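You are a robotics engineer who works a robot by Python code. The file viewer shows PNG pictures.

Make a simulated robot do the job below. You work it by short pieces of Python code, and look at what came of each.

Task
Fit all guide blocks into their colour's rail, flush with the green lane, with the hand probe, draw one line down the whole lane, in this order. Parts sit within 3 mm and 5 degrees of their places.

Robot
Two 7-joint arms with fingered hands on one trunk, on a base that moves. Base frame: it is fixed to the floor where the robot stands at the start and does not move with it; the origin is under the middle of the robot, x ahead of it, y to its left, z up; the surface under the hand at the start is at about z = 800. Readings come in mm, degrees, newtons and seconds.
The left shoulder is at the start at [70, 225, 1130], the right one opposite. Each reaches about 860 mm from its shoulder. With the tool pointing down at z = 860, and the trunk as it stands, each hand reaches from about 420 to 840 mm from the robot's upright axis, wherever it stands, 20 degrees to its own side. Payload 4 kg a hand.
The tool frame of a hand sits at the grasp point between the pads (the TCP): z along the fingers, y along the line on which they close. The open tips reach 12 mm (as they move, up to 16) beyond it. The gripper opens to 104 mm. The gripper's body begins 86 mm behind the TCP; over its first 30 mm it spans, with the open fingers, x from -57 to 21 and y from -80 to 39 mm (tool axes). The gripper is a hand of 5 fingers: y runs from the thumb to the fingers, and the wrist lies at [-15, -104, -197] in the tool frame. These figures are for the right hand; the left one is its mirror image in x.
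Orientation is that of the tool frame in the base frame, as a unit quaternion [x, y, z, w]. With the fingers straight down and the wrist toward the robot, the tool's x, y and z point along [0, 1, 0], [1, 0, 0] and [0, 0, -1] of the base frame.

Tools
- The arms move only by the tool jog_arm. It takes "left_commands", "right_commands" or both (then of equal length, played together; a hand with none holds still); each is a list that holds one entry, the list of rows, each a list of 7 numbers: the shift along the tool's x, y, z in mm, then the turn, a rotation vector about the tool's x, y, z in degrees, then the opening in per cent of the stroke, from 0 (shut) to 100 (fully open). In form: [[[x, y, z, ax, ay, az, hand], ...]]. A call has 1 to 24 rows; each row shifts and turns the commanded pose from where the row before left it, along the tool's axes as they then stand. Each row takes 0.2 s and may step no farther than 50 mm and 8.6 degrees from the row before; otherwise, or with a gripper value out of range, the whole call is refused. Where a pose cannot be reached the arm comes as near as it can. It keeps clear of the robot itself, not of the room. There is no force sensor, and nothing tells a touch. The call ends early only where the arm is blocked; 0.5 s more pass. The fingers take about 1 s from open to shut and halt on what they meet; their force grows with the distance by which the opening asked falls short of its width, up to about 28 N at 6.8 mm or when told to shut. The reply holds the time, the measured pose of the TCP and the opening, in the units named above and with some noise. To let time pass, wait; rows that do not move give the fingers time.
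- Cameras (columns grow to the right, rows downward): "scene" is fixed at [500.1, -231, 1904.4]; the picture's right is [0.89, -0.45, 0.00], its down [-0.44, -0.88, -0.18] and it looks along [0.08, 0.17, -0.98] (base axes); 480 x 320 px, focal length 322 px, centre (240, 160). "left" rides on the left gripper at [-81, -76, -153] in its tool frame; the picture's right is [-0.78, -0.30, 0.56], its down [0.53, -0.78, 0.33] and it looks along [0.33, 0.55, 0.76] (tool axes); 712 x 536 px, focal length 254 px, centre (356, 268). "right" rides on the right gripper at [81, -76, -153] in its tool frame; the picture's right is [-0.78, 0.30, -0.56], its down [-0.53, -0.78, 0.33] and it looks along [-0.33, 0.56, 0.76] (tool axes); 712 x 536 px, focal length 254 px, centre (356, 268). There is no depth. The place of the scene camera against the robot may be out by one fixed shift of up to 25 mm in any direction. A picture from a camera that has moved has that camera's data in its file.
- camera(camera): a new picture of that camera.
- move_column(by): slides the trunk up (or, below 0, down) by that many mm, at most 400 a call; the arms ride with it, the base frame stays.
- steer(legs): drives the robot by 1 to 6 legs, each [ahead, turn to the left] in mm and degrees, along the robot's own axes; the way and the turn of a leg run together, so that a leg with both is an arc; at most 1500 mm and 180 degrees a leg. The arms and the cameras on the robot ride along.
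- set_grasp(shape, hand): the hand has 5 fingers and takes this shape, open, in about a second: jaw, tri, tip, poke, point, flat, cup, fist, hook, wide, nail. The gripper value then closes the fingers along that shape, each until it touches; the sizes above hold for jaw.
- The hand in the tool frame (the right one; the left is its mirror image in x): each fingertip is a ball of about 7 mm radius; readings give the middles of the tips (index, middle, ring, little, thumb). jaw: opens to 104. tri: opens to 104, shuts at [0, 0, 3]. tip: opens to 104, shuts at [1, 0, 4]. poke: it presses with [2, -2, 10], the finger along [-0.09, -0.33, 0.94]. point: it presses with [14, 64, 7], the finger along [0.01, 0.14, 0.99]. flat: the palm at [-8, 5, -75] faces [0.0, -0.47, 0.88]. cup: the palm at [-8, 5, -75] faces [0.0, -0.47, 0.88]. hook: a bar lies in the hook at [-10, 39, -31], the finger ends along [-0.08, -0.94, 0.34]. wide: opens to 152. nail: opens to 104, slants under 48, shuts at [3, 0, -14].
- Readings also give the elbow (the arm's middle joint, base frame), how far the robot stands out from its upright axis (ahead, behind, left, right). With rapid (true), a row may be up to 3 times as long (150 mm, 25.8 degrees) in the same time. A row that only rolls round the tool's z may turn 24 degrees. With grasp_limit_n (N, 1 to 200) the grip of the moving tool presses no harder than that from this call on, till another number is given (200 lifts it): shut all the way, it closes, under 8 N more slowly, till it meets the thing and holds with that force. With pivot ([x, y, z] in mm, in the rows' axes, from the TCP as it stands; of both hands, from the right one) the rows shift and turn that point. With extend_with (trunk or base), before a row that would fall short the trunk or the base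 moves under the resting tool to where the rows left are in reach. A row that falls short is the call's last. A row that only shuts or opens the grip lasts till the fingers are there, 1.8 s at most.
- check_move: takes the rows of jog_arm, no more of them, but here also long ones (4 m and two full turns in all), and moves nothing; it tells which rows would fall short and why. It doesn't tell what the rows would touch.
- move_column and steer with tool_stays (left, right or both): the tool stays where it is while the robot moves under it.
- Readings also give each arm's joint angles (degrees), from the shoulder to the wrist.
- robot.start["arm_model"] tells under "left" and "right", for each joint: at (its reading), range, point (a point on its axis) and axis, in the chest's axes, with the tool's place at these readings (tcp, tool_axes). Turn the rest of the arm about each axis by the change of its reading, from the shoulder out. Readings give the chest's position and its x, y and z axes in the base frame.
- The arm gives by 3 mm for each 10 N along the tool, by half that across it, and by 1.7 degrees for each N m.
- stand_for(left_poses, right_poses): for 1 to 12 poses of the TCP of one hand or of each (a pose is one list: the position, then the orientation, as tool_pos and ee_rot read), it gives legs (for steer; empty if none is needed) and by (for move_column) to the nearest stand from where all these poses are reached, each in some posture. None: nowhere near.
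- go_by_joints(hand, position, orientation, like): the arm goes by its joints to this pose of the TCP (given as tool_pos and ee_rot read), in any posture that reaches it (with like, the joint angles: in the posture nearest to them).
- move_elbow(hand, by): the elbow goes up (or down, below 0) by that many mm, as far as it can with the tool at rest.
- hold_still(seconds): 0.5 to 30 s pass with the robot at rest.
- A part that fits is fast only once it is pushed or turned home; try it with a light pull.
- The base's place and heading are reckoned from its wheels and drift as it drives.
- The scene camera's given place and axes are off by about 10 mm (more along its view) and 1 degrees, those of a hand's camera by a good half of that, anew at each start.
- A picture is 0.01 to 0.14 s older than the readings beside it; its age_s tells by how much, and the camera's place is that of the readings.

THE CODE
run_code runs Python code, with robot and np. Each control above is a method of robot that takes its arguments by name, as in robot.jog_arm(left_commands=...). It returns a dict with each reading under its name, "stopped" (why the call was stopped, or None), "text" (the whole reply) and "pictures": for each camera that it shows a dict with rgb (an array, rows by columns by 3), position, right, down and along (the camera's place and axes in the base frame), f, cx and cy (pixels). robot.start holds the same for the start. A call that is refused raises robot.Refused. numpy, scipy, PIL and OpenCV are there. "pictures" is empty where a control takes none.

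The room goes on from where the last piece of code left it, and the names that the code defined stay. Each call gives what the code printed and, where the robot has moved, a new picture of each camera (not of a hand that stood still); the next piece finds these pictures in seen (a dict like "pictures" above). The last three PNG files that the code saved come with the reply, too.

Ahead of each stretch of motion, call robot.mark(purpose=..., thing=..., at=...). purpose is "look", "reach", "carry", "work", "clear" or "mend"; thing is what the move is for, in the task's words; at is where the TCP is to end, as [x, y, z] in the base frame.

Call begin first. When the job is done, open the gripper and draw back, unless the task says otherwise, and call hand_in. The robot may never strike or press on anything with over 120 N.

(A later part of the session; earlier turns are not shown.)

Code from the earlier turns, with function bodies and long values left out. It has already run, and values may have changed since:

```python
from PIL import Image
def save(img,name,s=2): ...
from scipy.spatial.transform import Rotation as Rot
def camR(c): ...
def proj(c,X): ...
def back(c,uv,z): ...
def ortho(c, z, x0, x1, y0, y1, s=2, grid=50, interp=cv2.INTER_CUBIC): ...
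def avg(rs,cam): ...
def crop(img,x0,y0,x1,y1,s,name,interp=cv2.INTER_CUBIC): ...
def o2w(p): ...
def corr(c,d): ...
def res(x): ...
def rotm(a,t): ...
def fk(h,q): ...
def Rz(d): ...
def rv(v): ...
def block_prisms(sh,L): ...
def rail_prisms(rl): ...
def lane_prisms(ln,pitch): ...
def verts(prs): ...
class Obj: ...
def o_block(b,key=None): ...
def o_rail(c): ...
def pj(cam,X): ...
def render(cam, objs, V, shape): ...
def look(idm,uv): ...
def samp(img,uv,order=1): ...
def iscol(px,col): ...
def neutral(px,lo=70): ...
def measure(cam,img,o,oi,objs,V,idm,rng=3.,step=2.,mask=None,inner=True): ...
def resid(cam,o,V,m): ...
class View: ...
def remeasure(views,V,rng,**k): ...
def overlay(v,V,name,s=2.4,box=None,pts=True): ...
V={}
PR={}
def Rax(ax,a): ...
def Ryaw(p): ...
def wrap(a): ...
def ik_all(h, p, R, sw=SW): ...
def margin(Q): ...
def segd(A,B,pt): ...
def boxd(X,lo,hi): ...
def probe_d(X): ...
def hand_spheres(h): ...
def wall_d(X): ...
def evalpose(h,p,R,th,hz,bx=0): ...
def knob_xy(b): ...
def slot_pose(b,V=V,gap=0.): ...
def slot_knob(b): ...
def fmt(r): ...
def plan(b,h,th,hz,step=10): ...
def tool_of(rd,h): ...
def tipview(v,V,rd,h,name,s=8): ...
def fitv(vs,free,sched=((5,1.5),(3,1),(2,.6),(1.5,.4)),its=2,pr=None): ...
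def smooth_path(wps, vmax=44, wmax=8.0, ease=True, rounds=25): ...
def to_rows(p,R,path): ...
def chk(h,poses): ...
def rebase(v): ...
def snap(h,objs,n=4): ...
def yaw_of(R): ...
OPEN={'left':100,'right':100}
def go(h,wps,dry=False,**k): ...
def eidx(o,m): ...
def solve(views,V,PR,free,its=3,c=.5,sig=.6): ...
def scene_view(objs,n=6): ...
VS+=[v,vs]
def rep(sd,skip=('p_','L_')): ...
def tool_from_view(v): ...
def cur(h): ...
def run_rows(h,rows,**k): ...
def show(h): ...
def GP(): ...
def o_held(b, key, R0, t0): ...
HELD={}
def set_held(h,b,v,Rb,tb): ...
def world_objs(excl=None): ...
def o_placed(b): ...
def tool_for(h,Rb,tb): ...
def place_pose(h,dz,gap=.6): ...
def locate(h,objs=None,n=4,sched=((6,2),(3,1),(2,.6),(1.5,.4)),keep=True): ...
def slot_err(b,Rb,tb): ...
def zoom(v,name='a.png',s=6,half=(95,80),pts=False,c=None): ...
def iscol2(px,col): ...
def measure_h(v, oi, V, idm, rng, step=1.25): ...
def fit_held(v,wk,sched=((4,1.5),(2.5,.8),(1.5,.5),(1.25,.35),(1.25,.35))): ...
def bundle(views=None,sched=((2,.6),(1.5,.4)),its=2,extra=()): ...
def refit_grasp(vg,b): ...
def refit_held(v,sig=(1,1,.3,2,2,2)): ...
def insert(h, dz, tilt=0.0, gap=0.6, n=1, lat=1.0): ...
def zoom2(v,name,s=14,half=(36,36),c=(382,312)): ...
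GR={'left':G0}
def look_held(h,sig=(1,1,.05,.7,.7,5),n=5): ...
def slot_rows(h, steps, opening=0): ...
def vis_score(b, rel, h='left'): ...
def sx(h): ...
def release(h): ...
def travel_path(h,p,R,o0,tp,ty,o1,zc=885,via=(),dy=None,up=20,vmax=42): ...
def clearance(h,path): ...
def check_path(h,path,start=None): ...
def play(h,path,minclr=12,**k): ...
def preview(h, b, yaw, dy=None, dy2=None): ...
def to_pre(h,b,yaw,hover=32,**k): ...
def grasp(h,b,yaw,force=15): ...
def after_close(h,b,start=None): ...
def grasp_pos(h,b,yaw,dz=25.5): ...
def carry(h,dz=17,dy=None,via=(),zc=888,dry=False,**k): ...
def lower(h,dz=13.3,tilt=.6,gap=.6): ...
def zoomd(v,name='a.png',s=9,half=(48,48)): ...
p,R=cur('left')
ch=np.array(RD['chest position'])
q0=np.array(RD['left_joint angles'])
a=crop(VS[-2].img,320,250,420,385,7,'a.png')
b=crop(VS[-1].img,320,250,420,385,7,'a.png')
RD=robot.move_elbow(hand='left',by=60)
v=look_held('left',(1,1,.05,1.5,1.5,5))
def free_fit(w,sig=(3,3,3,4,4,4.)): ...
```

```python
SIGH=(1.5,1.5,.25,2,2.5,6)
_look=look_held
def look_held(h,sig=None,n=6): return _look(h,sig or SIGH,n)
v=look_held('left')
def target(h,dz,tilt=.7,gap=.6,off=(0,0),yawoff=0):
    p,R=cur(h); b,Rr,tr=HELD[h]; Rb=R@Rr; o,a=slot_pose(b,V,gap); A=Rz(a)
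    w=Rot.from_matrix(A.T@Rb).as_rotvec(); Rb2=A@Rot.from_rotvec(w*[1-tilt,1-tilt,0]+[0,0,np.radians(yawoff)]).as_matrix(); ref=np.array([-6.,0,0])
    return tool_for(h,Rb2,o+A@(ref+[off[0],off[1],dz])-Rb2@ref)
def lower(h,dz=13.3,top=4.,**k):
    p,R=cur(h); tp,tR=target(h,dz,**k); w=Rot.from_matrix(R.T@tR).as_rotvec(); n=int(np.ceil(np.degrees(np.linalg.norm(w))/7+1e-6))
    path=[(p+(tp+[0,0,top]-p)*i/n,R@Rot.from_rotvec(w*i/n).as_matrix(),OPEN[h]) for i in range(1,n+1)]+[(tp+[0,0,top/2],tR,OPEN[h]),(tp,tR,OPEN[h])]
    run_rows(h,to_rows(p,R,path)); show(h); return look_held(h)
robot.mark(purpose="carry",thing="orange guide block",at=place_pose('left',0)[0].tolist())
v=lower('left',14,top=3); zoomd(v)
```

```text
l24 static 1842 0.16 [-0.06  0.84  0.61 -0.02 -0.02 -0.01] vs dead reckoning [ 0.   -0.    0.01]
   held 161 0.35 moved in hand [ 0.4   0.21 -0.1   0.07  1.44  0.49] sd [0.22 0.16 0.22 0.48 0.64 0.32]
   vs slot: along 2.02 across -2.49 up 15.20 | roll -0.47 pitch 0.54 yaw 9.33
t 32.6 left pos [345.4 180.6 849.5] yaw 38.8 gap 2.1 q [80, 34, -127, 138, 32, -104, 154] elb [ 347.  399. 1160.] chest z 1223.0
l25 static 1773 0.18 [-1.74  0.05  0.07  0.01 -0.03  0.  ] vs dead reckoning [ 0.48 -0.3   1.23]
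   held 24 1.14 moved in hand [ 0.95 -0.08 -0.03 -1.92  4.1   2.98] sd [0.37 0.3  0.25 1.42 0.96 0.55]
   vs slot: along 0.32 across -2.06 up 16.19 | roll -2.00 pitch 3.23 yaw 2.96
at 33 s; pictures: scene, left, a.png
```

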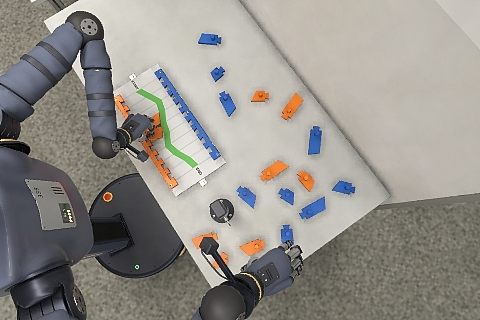

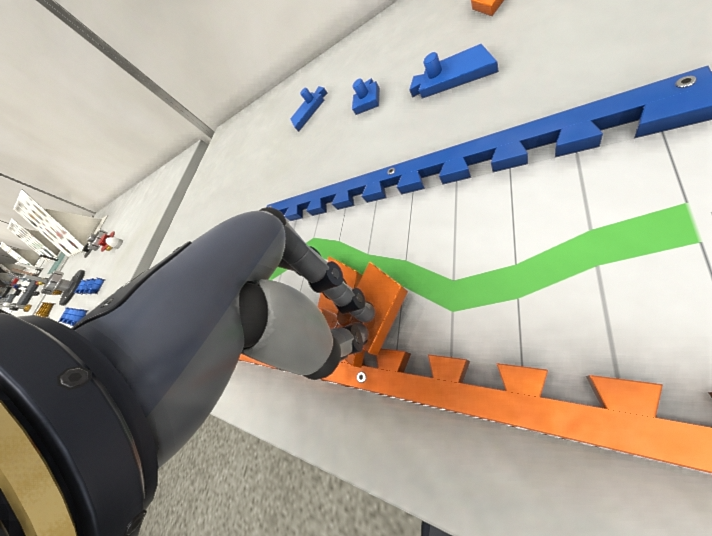

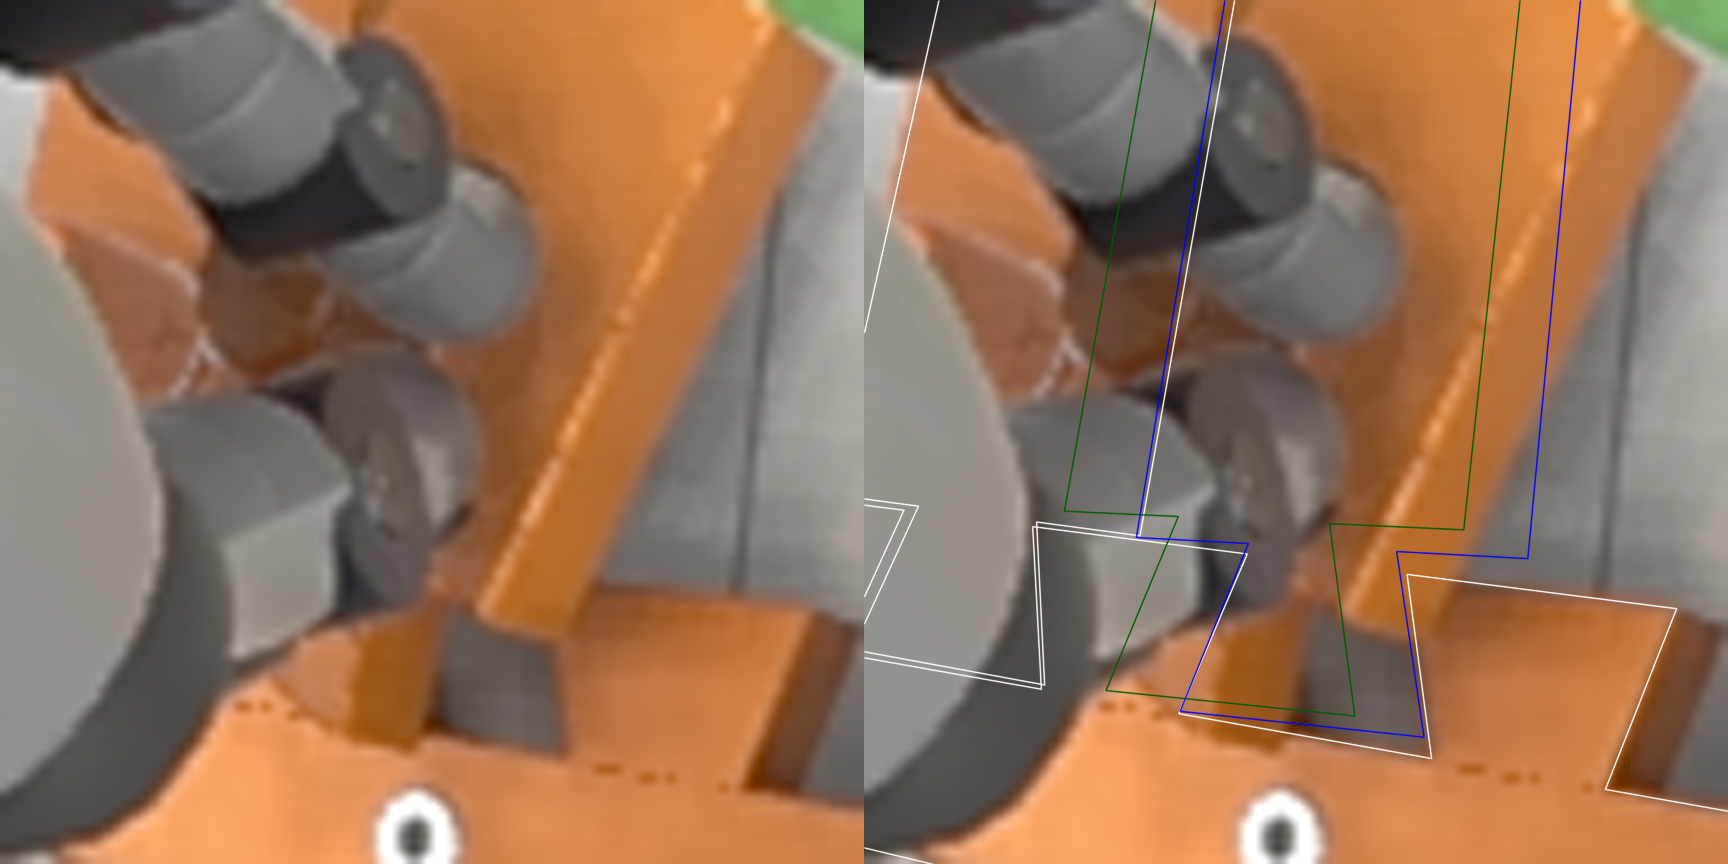

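```python
print(RD['left_fingertips'],RD['left_finger_gap'])
v=VS[-1]; _,R0,t0=v.objs[-1].fn(V); best=[]
o,a=slot_pose('O4',V,.6); R0=Rz(a); t0=o+[0,0,15]
for yw in (-15,-22,-28):
  for rl in (0,-6):
    V['wt']=np.array([0,3,0,rl,0,yw],float); PR['wt']=(V['wt'].copy(),np.array([5,5,1.5,6,6,10.])); v.objs[-1]=o_held('O4','wt',R0,t0)
    r=fit_held(v,'wt',((7,3),(5,2),(4,1.5),(2.5,.8),(1.5,.5),(1.25,.35))); best.append((r[1]/(r[2]+.2),V['wt'].copy())); print(yw,rl,V['wt'],r[1:])
V['wt']=max(best,key=lambda a:a[0])[1]; fit_held(v,'wt',((1.5,.5),)); _,Rb,tb=v.objs[-1].fn(V); slot_err('O4',Rb,tb); set_held('left','O4',v,Rb,tb); print(HELD['left'][2]+HELD['left'][1]@GP())
zoom(v,'a.png',8,(70,65),True); VS.remove(v)
```

```text
[[-7.0, -4.6, 1.4], [8.2, 11.3, 5.6], [24.7, -4.6, -65.9], [36.7, -5.5, -70.3], [5.4, -13.8, 2.1]] 2.1
-15 0 [  0.24   1.69  -1.45  -4.65  -0.42 -21.75] (162, np.float64(0.28775513079672393))
-15 -6 [  0.26   1.65  -1.38  -4.68  -0.35 -21.71] (161, np.float64(0.28337642548888836))
-22 0 [  0.22   1.72  -1.49  -4.64  -0.48 -21.79] (161, np.float64(0.28628664991659203))
-22 -6 [  0.21   1.73  -1.49  -4.67  -0.48 -21.79] (161, np.float64(0.29037739035638854))
-28 0 [  0.21   1.74  -1.51  -4.63  -0.51 -21.81] (161, np.float64(0.28759801956300785))
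-28 -6 [  0.24   1.69  -1.43  -4.66  -0.4  -21.74] (161, np.float64(0.28709889738696126))
   vs slot: along 1.15 across 5.67 up 13.55 | roll -4.75 pitch 0.27 yaw -21.75
[ 4.75 -1.82  2.54]
at 33 s; pictures: a.png
```

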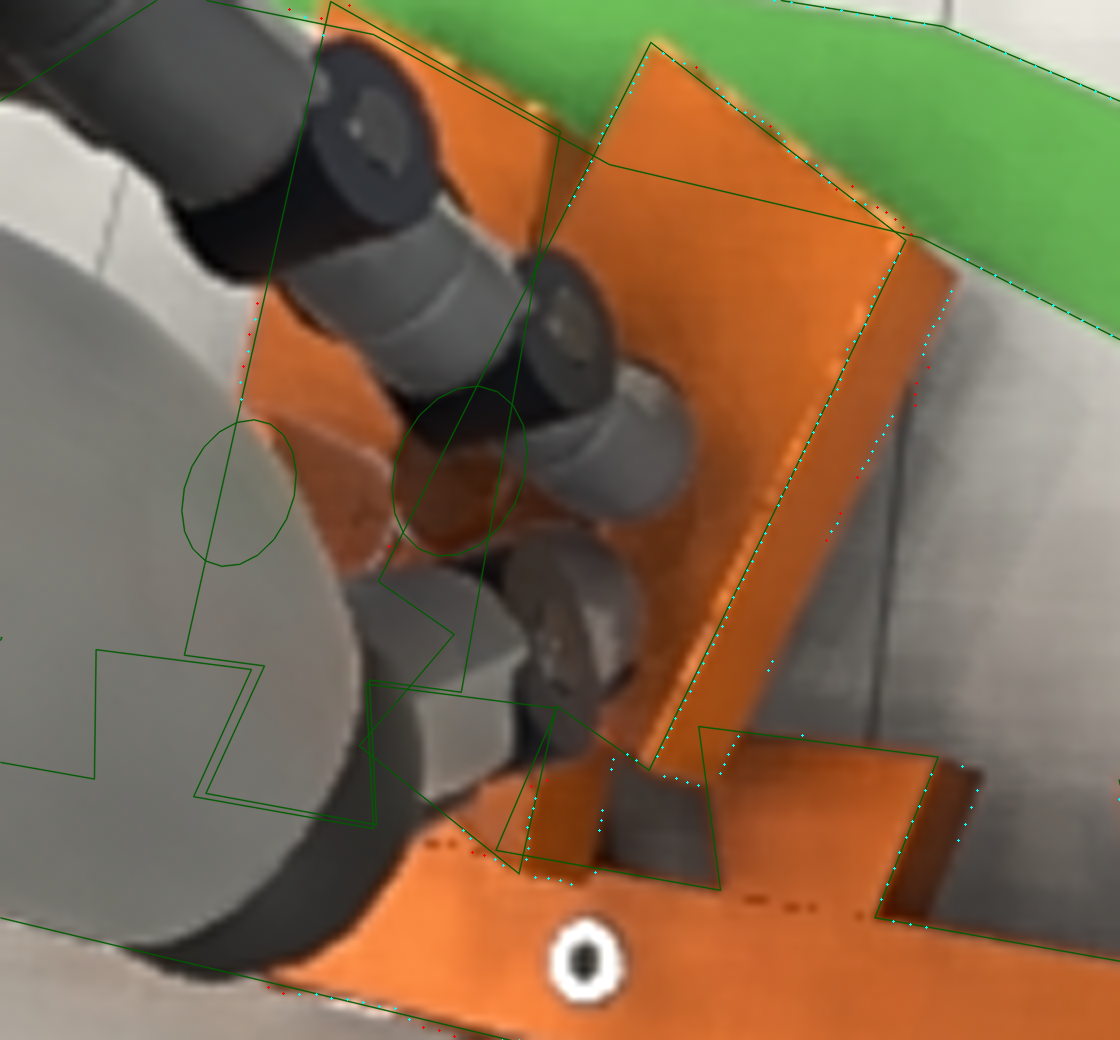

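```python
A=Rz(V['brd'][2]); kb=A@[-22,-42,0]+V['brd'][[0,1,3]]; Rb=Rz(V['brd'][2]-8); tb=kb-Rb@[V['blk'][5],0,0]
p,R=cur('left'); b,Rr,tr=HELD['left']; Q=Ryaw(yaw_of(R)+14); Rb=Q@Rr; gk=kb+[0,0,GP()[2]+0.6]; tp=gk-Q@(tr+Rr@GP())
print(p,tp,yaw_of(Q))
robot.mark(purpose="mend",thing="orange guide block",at=tp.tolist())
path=smooth_path([(p,R,0),(p+[3,-3,6],R,0),(np.r_[tp[:2],p[2]+3],Q,0),(tp,Q,0)],vmax=18)
play('left',path)
run_rows('left',[[0,0,0,0,0,0,26],[0,0,-3,0,0,0,26]]); show('left')
HELD.pop('left'); V['p_O4']=np.r_[(gk-Rb@GP())[:2],np.degrees(np.arctan2(Rb[1,0],Rb[0,0]))]
def o_onboard(b,key): return Obj(b,b[0],[key,'L_'+b,'blk','brd'],lambda V:(block_prisms(V['blk'],V['L_'+b]),Rz(V[key][2]),np.r_[V[key][:2],V['brd'][3]]))
V['p_O4b']=V['p_O4'].copy(); V['p_O4'][:]=[634.8,44.9,-40.1]
v=locate('left',world_objs('O4'),keep=False); v.objs.append(o_onboard('O4','p_O4b')); print(V['p_O4b'])
fitv([v],['p_O4b'],((9,3),(6,2),(4,1.5))); print(fit_held(v,'p_O4b')[1:],V['p_O4b']); zoom(v,'a.png',8,(70,65),True); print(RD['left_fingertips'])
```

```text
[343.7  180.71 849.61] [385.73 143.73 836.36] 52.900946273085204
6 rows, clearance probe/wall (142, 453)
t 34.3 left pos [386.  143.  835.8] yaw 52.8 gap 3.9 q [76, 27, -115, 123, 46, -106, 157] elb [ 362.  356. 1139.] chest z 1223.0
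t 36.0 left pos [387.  143.  840.3] yaw 52.8 gap 28.6 q [78, 26, -115, 123, 48, -106, 157] elb [ 364.  356. 1144.] chest z 1218.0
l26 n,err (1792, np.float64(0.173)) pose corr [-0.96  0.29 -0.12 -0.11  0.04 -0.03]
[364.76 143.23   0.45]
(161, np.float64(0.23981290553668247)) [365.46 143.98  -2.75]
[[-8.9, 19.9, 4.2], [7.2, 21.0, 4.5], [25.0, -5.4, -55.7], [36.0, -9.4, -62.0], [0.1, -20.8, 2.8]]
at 36 s; pictures: scene, left, a.png
```

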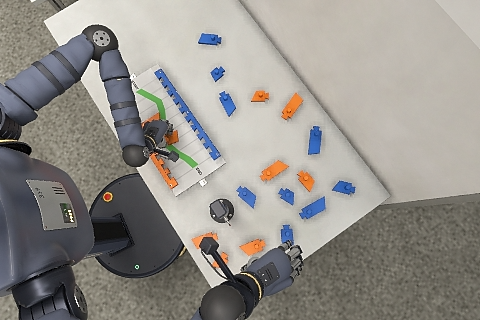

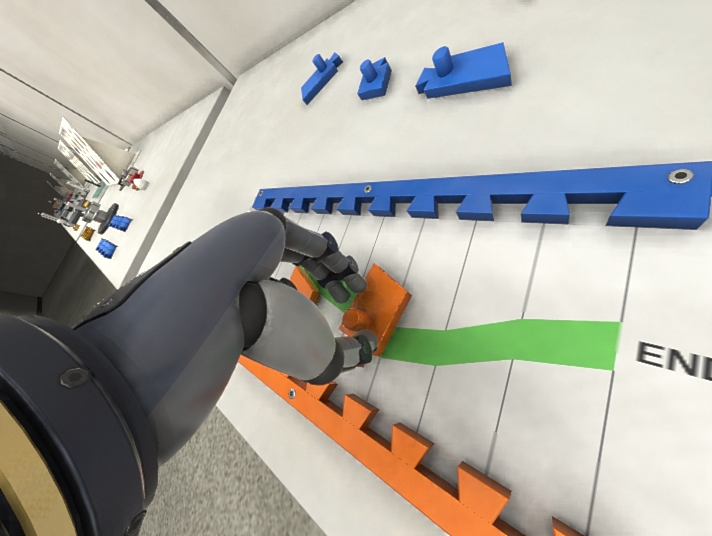

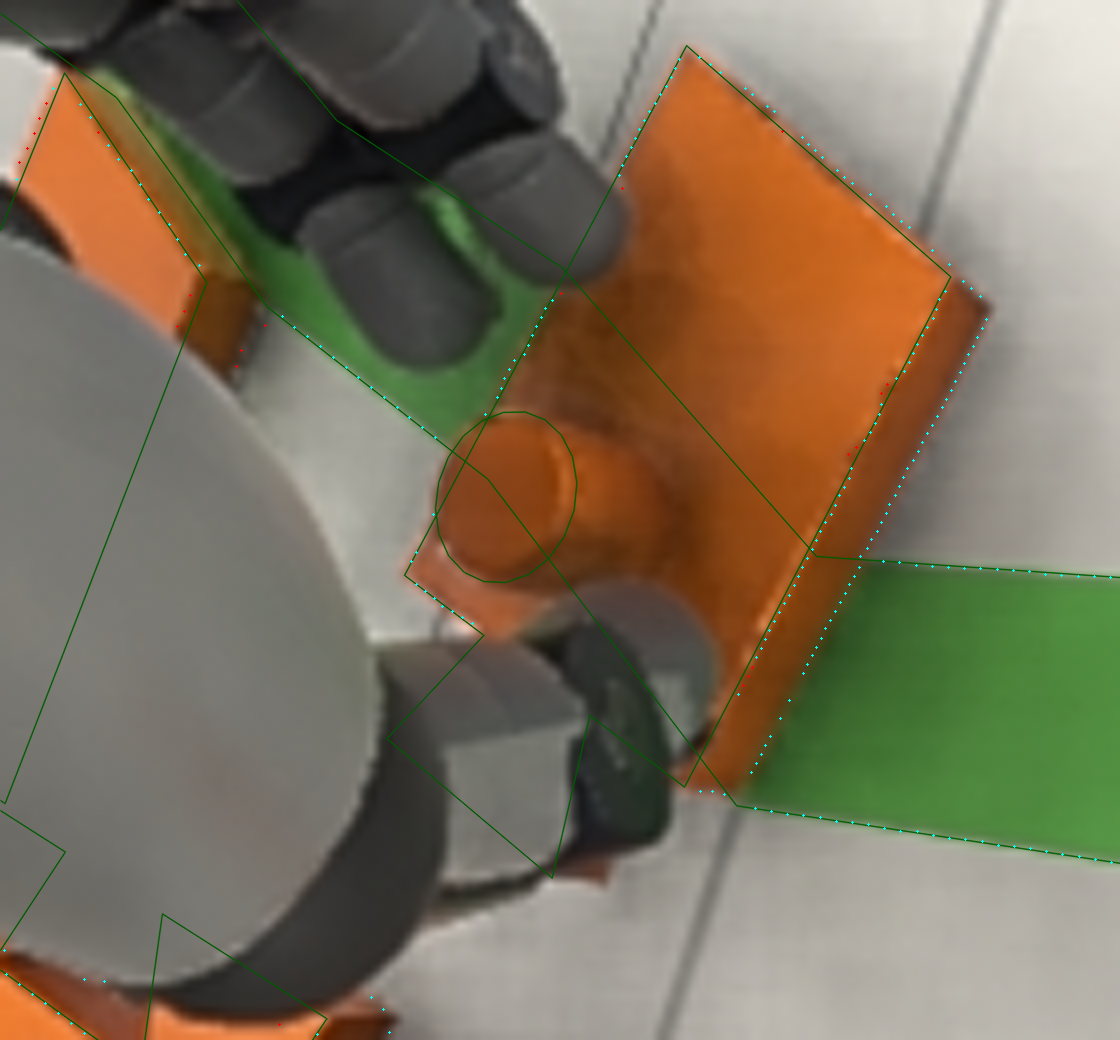

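```python
KOFF=[-0.4,1.0]; GRIP=6
x,y,a=V['p_O4b']; kn=np.array([x,y,V['brd'][3]+25.3])+Rz(a)@[V['blk'][5],0,0]; Q=Ryaw(36); g=kn-Q@[KOFF[0],KOFF[1],0]
p,R=cur('left'); print(p,g)
robot.mark(purpose="mend",thing="orange guide block",at=g.tolist())
path=smooth_path([(p,R,26),(g,Q,26)]); run_rows('left',to_rows(p,R,path)+[[0,0,0,0,0,0,GRIP]]); show('left'); print(RD['left_fingertips'])
v=locate('left',world_objs('O4'),keep=False); V['p_O4c']=V['p_O4b'].copy(); v.objs.append(o_onboard('O4','p_O4c'))
fitv([v],['p_O4c'],((6,2),(4,1.5))); print(fit_held(v,'p_O4c')[1:],V['p_O4c']-V['p_O4b']); zoom(v,'a.png',8,(70,65),True)
set_held('left','O4',v,Rz(V['p_O4c'][2]),np.r_[V['p_O4c'][:2],V['brd'][3]]); GR['left']=HELD['left']; print(HELD['left'][2]+HELD['left'][1]@GP())
```

```text
[385.93 143.57 840.39] [379.8  142.98 838.06]
t 38.7 left pos [378.8 142.8 836.4] yaw 36.3 gap 10.3 q [80, 28, -122, 128, 38, -99, 147] elb [ 364.  367. 1161.] chest z 1221.4
[[-8.3, 10.6, 3.4], [9.2, 10.4, 2.7], [24.0, -6.6, -61.5], [35.8, -8.0, -66.0], [0.5, -10.0, 1.9]]
l27 n,err (1796, np.float64(0.179)) pose corr [ 0.15  0.32  0.13 -0.11 -0.    0.03]
(187, np.float64(0.25568014724280336)) [-0.56 -0.13  2.34]
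[-0.4   1.22  3.48]
at 39 s; pictures: scene, left, a.png
```

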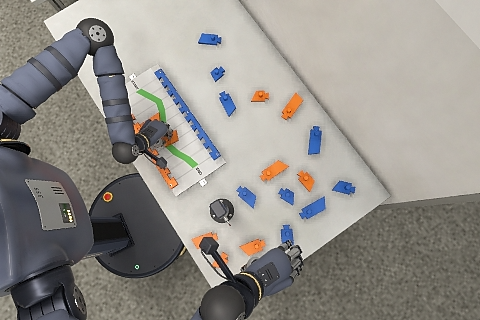

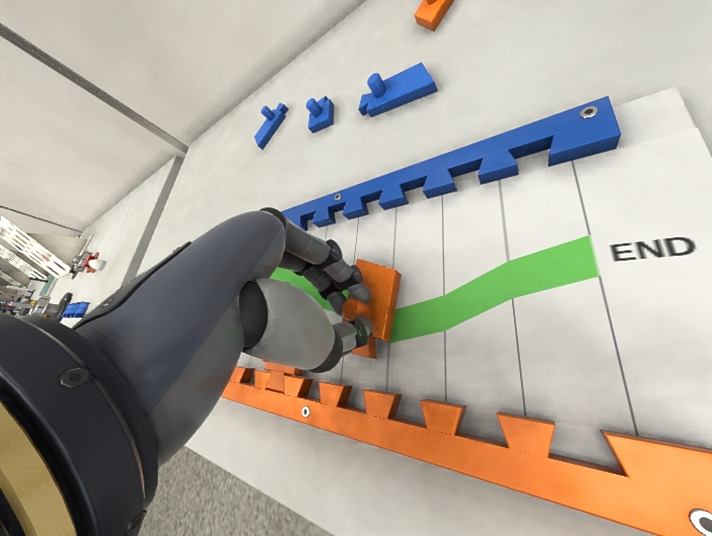

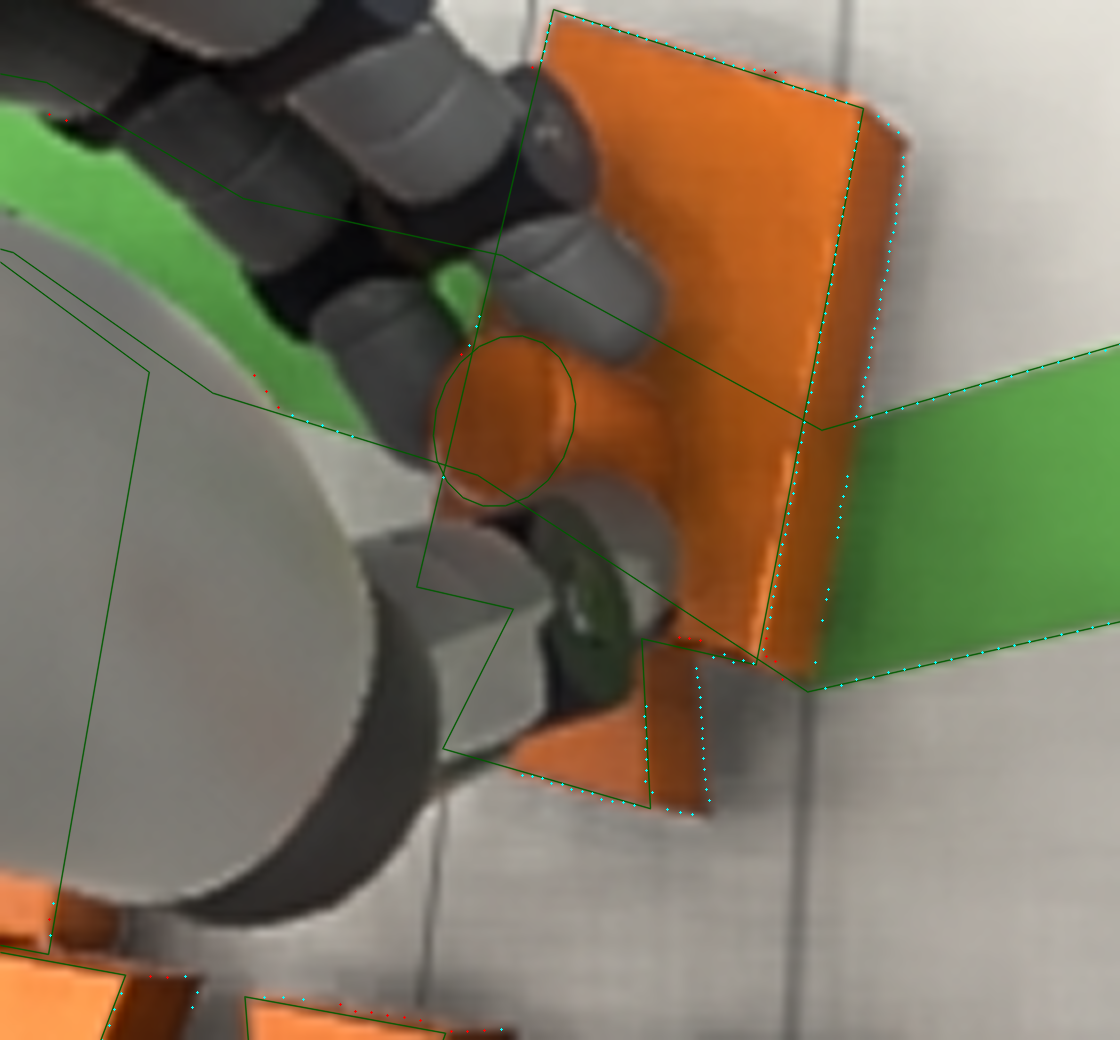

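```python
def slot_rows(h,steps):
    p,R=cur(h); A=Rz(slot_pose(HELD[h][0])[1]); path=[]; q=p.copy(); Q=R.copy()
    for s in steps:
        q=q+A@np.array(s[:3],float)
        if len(s)>3: Q=Rz(s[3])@Q
        path.append((q.copy(),Q.copy(),OPEN[h]))
    run_rows(h,to_rows(p,R,path)); show(h)
VS.append(v)
p,R=cur('left'); tp,tR=place_pose('left',17)
robot.mark(purpose="carry",thing="orange guide block",at=place_pose('left',0)[0].tolist())
path=smooth_path([(p,R,GRIP),(p+[0,0,22],R,GRIP),(tp+[0,0,9],tR,GRIP)],vmax=20)+[(tp+[0,0,3],tR,GRIP),(tp,tR,GRIP)]
play('left',path); v=look_held('left'); print(RD['left_fingertips']); zoom(v,'a.png',8,(70,65),True)
```

```text
7 rows, clearance probe/wall (152, 451)
t 40.5 left pos [338.8 179.  853.9] yaw 44.7 gap 9.5 q [79, 34, -122, 138, 40, -107, 157] elb [ 347.  395. 1154.] chest z 1217.8
l28 static 1835 0.18 [-0.88  0.48  0.32 -0.05 -0.   -0.01] vs dead reckoning [-0.09 -1.25  0.72]
   held 188 0.24 moved in hand [ 0.02 -0.57  0.08  1.03  1.34  0.89] sd [0.15 0.14 0.22 0.39 0.5  0.27]
   vs slot: along -0.65 across -1.71 up 18.06 | roll 0.87 pitch 0.93 yaw 0.72
[[-8.3, 10.6, 3.4], [9.0, 9.8, 4.4], [24.7, -4.2, -65.1], [37.0, -6.3, -70.7], [0.5, -10.0, 1.9]]
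at 41 s; pictures: scene, left, a.png
```

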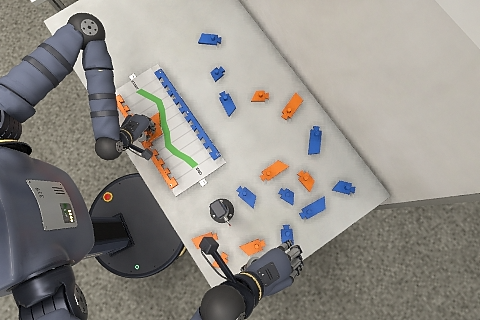

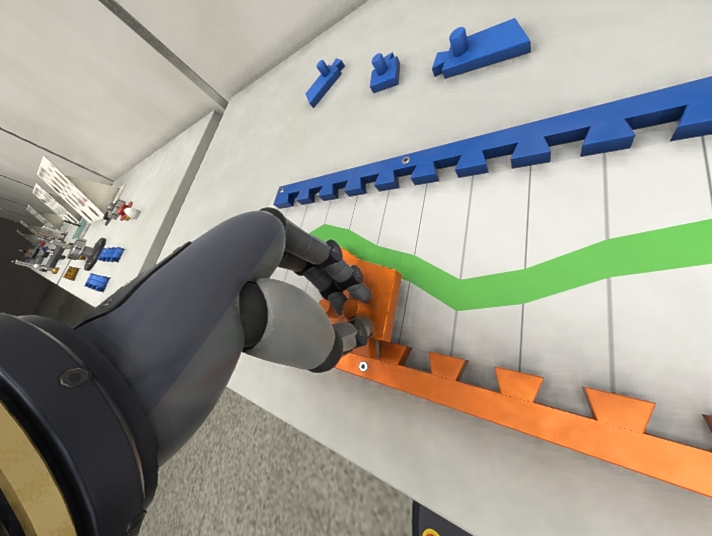

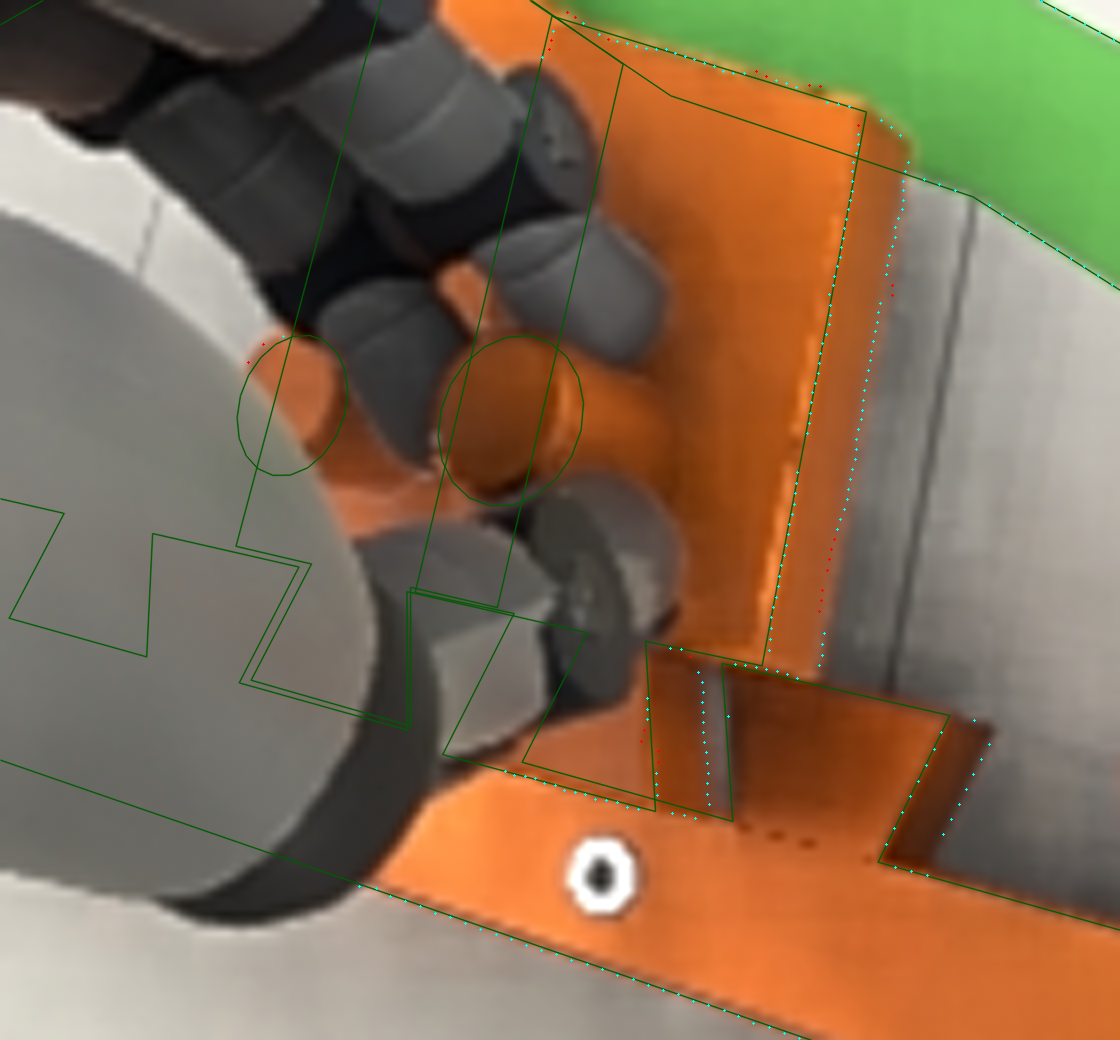

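```python
v=lower('left',13.3,top=2,tilt=.5,yawoff=-.2); zoomd(v)
```

```text
t 41.3 left pos [338.3 182.1 849.8] yaw 43.7 gap 9.5 q [79, 34, -123, 138, 38, -106, 156] elb [ 344.  399. 1155.] chest z 1217.8
l29 static 1838 0.2 [-0.47  0.16  0.12 -0.01 -0.04  0.04] vs dead reckoning [-0.18  1.1   0.4 ]
   held 180 0.32 moved in hand [-0.08 -0.02  0.14  0.68  1.42  0.37] sd [0.17 0.14 0.23 0.42 0.52 0.27]
   vs slot: along -0.19 across 0.93 up 13.77 | roll 0.29 pitch 0.69 yaw 0.21
at 41 s; pictures: scene, left, a.png
```

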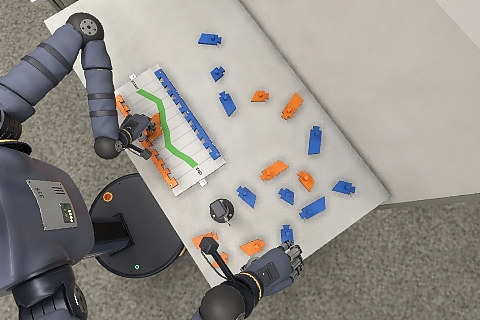

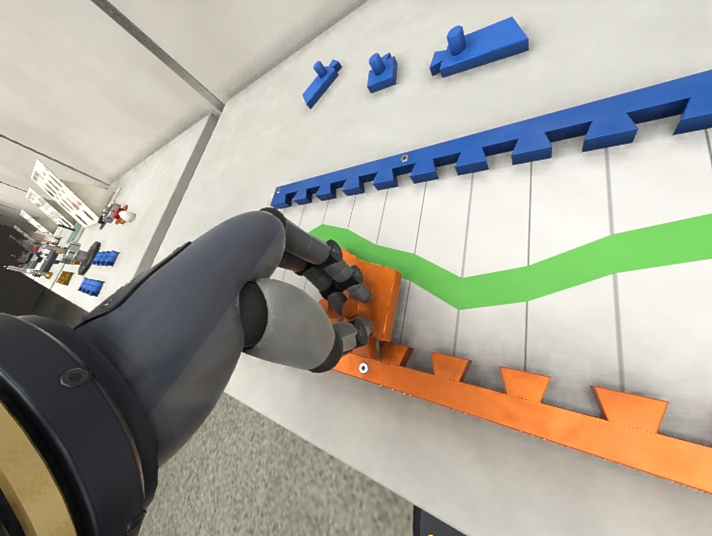

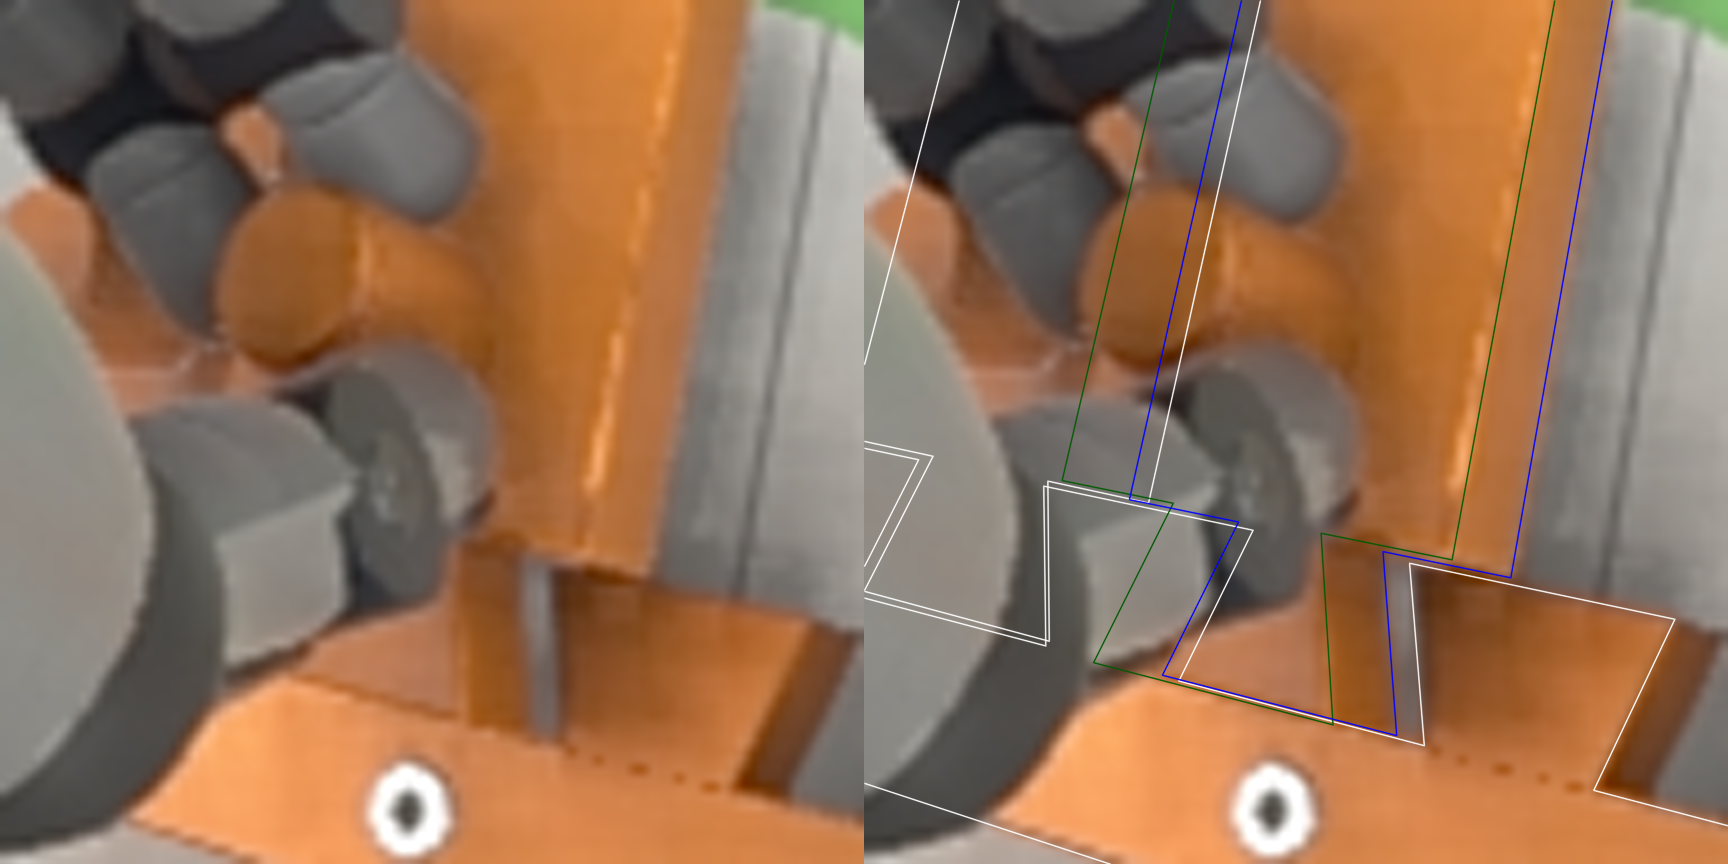

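```python
q0=np.array(RD['left_joint angles'])
slot_rows('left',[(0.2,-0.9,-0.7)]); v=look_held('left'); print(np.array(RD['left_joint angles'])-q0)
```

```text
t 41.7 left pos [339.1 181.3 848.5] yaw 43.7 gap 9.5 q [79, 34, -123, 137, 38, -106, 156] elb [ 341.  396. 1152.] chest z 1217.8
l30 static 1830 0.18 [-0.22  0.47 -0.45 -0.09 -0.05  0.1 ] vs dead reckoning [ 0.67  0.62 -1.  ]
   held 155 0.32 moved in hand [0.57 0.08 0.02 1.59 2.74 0.58] sd [0.27 0.16 0.24 0.44 0.68 0.29]
   vs slot: along 0.91 across 0.76 up 12.29 | roll 1.39 pitch 1.89 yaw 0.84
[-0.2 -0.1  0.  -0.4 -0.1  0.2 -0.1]
at 42 s; pictures: scene
```

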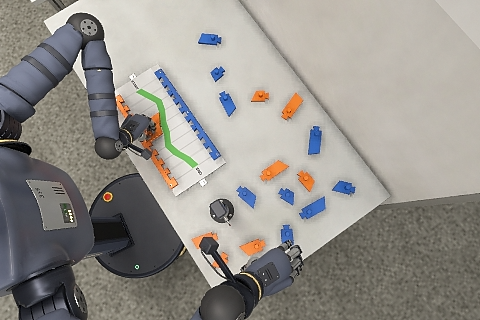

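```python
def ease_in(h,tilt=.3,yawoff=0.,r=1.0,z0=11.0,z1=9.2,gap=.6,sgn=1,ph=0):
    p,R=cur(h); tp,tR=target(h,0,tilt=tilt,gap=gap,yawoff=yawoff); A=Rz(slot_pose(HELD[h][0])[1]); o=OPEN[h]
    up=p[2]-tp[2]; path=[(tp+[0,0,max(min(up,13),12.2)],tR,o),(tp+[0,0,z0],tR,o)]
    rr=np.array([.7,1,1,1,1,1,.7,0])*r
    for i,q in enumerate(rr):
        a=np.radians(ph+sgn*72*i); path.append((tp+A@[q*np.cos(a),q*np.sin(a),z0+(z1-z0)*(i+1)/len(rr)],tR,o))
    run_rows(h,to_rows(p,R,path)); show(h); return look_held(h)
robot.mark(purpose="work",thing="orange guide block",at=place_pose('left',0)[0].tolist())
v=ease_in('left',yawoff=-.1); zoomd(v)
```

```text
t 43.9 left pos [338.7 181.5 845.2] yaw 43.0 gap 9.5 q [78, 35, -124, 138, 36, -106, 156] elb [ 346.  401. 1152.] chest z 1217.8
l31 static 1805 0.2 [-0.57  0.08  0.91 -0.1   0.08  0.02] vs dead reckoning [0.08 0.44 0.89]
   held 183 0.39 moved in hand [-0.6   0.14  0.16 -1.79  2.59 -0.5 ] sd [0.16 0.14 0.23 0.42 0.43 0.22]
   vs slot: along -0.52 across -0.50 up 10.19 | roll -2.49 pitch 1.58 yaw -0.44
at 44 s; pictures: scene, a.png
```

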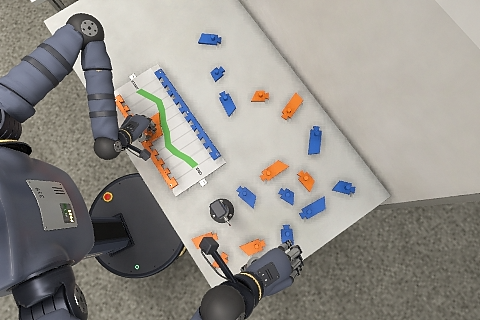

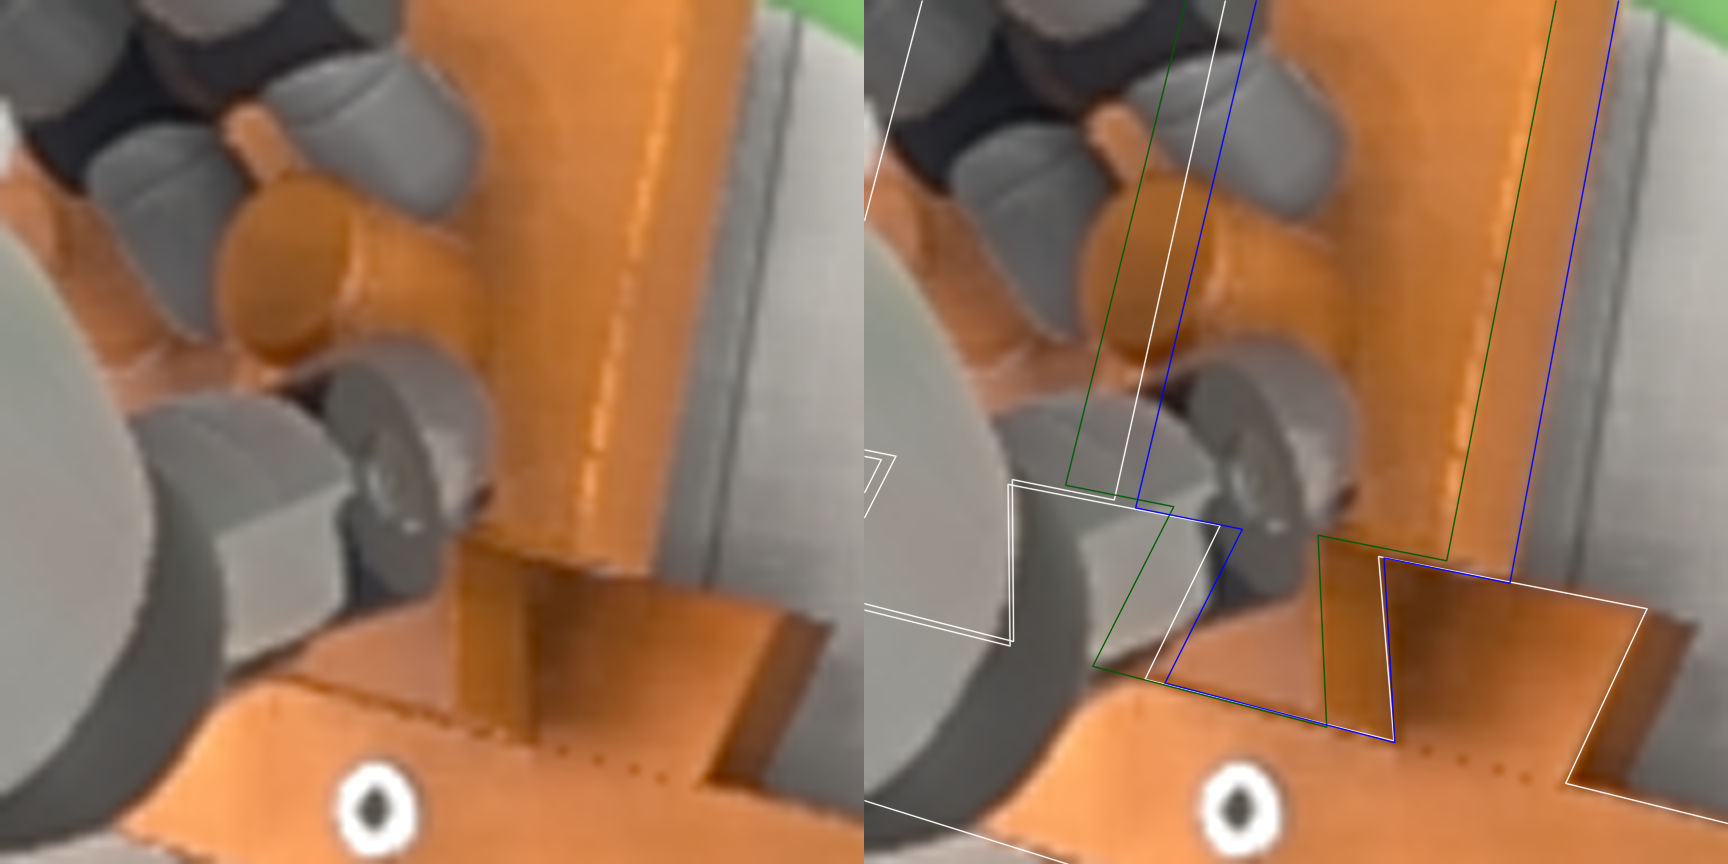

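```python
slot_rows('left',[(0.6,0.9,0.3),(0,0,-1),(0,-0.2,-1.5)]); v=look_held('left'); zoomd(v)
```

```text
t 44.8 left pos [339.  182.2 844.5] yaw 43.0 gap 10.3 q [79, 34, -125, 137, 36, -105, 157] elb [ 342.  397. 1152.] chest z 1220.1
l32 static 1813 0.2 [-0.36 -0.69  0.85 -0.06  0.02  0.05] vs dead reckoning [-0.07 -0.95  1.38]
   held 182 0.48 moved in hand [ 0.7   0.03  0.22 -1.93  5.54 -0.65] sd [0.23 0.14 0.22 0.42 0.59 0.28]
   vs slot: along -0.42 across -0.53 up 10.24 | roll -2.22 pitch 4.50 yaw -0.98
at 45 s; pictures: scene, a.png
```

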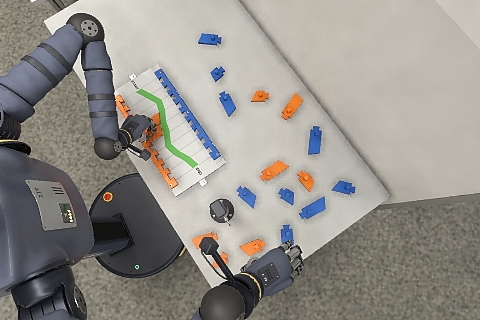

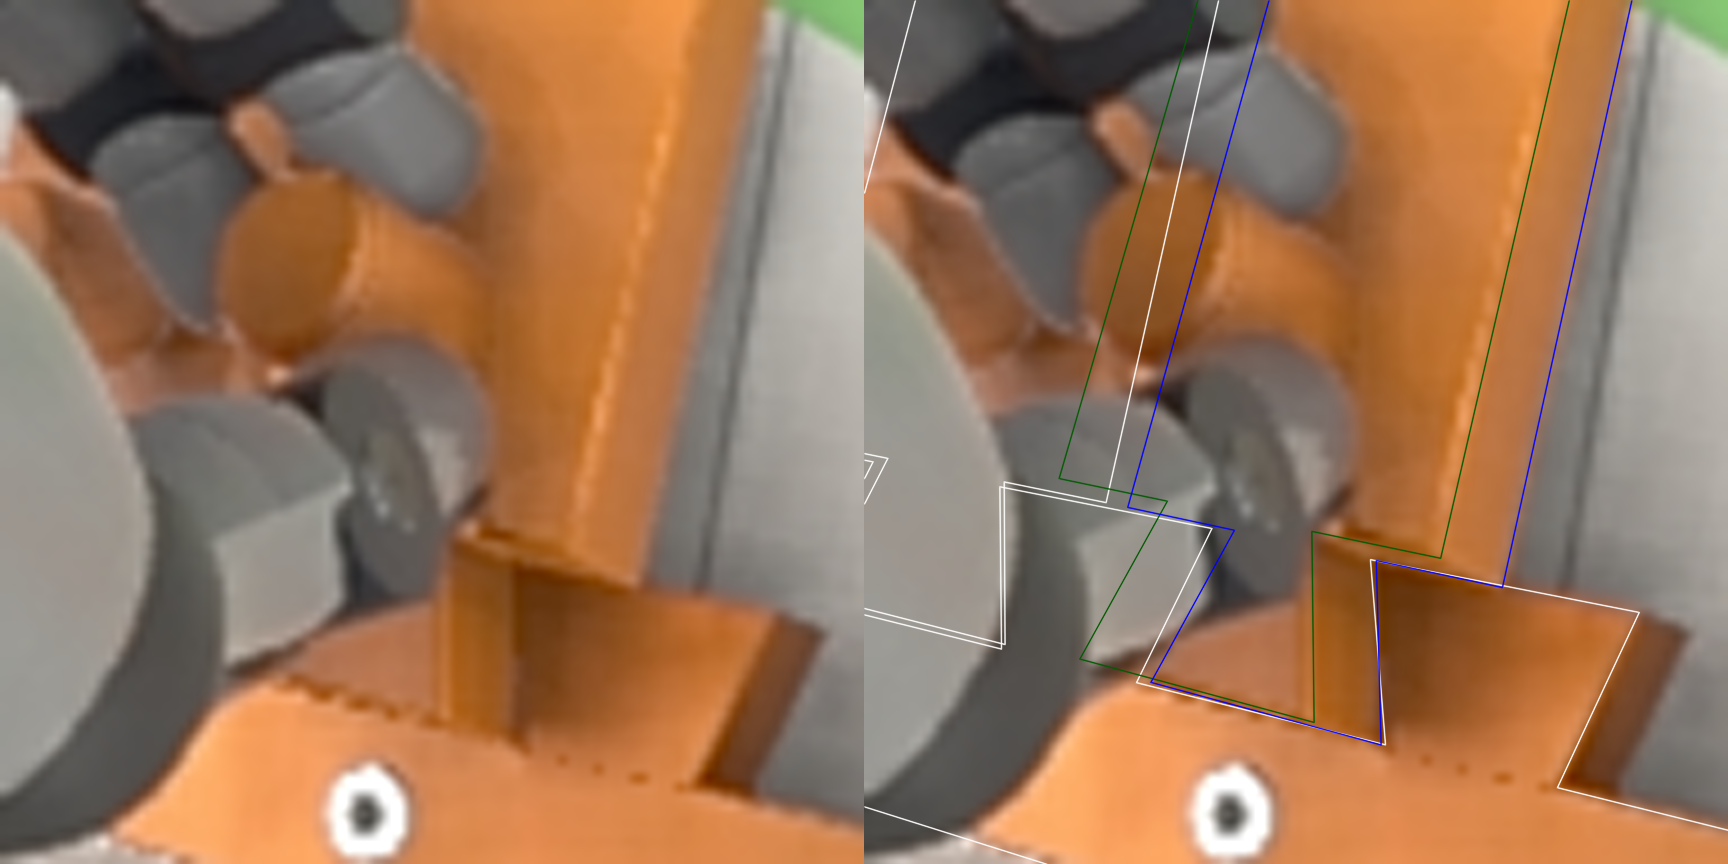

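```python
robot.mark(purpose="mend",thing="orange guide block",at=place_pose('left',14)[0].tolist())
slot_rows('left',[(0,0,5),(0,0,4.5),(0,0,-2)]); v=look_held('left')
for i in range(2):
    slot_rows('left',[(0,0,-1.)]); v=look_held('left')
```

```text
t 45.8 left pos [338.4 179.6 851.2] yaw 43.0 gap 10.0 q [79, 34, -124, 138, 36, -106, 156] elb [ 347.  398. 1155.] chest z 1219.9
l33 static 1788 0.2 [-0.3   1.26  0.14 -0.08  0.06  0.03] vs dead reckoning [-0.49 -0.52 -1.42]
   held 181 0.36 moved in hand [-0.6  -0.15  0.15  0.67  1.44 -2.14] sd [0.16 0.15 0.23 0.45 0.49 0.25]
   vs slot: along -0.06 across 0.22 up 15.02 | roll -0.20 pitch 0.14 yaw -3.12
t 46.1 left pos [338.3 181.5 849.3] yaw 43.0 gap 10.0 q [79, 34, -124, 138, 36, -106, 156] elb [ 347.  398. 1155.] chest z 1219.9
l34 static 1785 0.2 [-0.1  -0.47  0.73 -0.16  0.03  0.05] vs dead reckoning [ 0.2  -0.   -0.43]
   held 187 0.35 moved in hand [0.16 0.08 0.15 0.36 1.91 0.09] sd [0.19 0.14 0.23 0.43 0.54 0.26]
   vs slot: along 0.14 across 0.13 up 13.70 | roll -0.43 pitch 0.61 yaw -2.99
t 46.8 left pos [339.1 180.6 847.9] yaw 43.0 gap 10.0 q [79, 34, -124, 138, 36, -105, 156] elb [ 347.  396. 1153.] chest z 1220.0
l35 static 1798 0.2 [-0.67  0.54  0.82 -0.12  0.06  0.02] vs dead reckoning [ 0.24 -0.01 -0.38]
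   held 179 0.38 moved in hand [-0.17 -0.1   0.13 -1.39  1.41  0.1 ] sd [0.2  0.14 0.23 0.49 0.57 0.27]
   vs slot: along 0.28 across -0.66 up 12.22 | roll -2.23 pitch 0.34 yaw -2.88
at 47 s; pictures: scene, left
```

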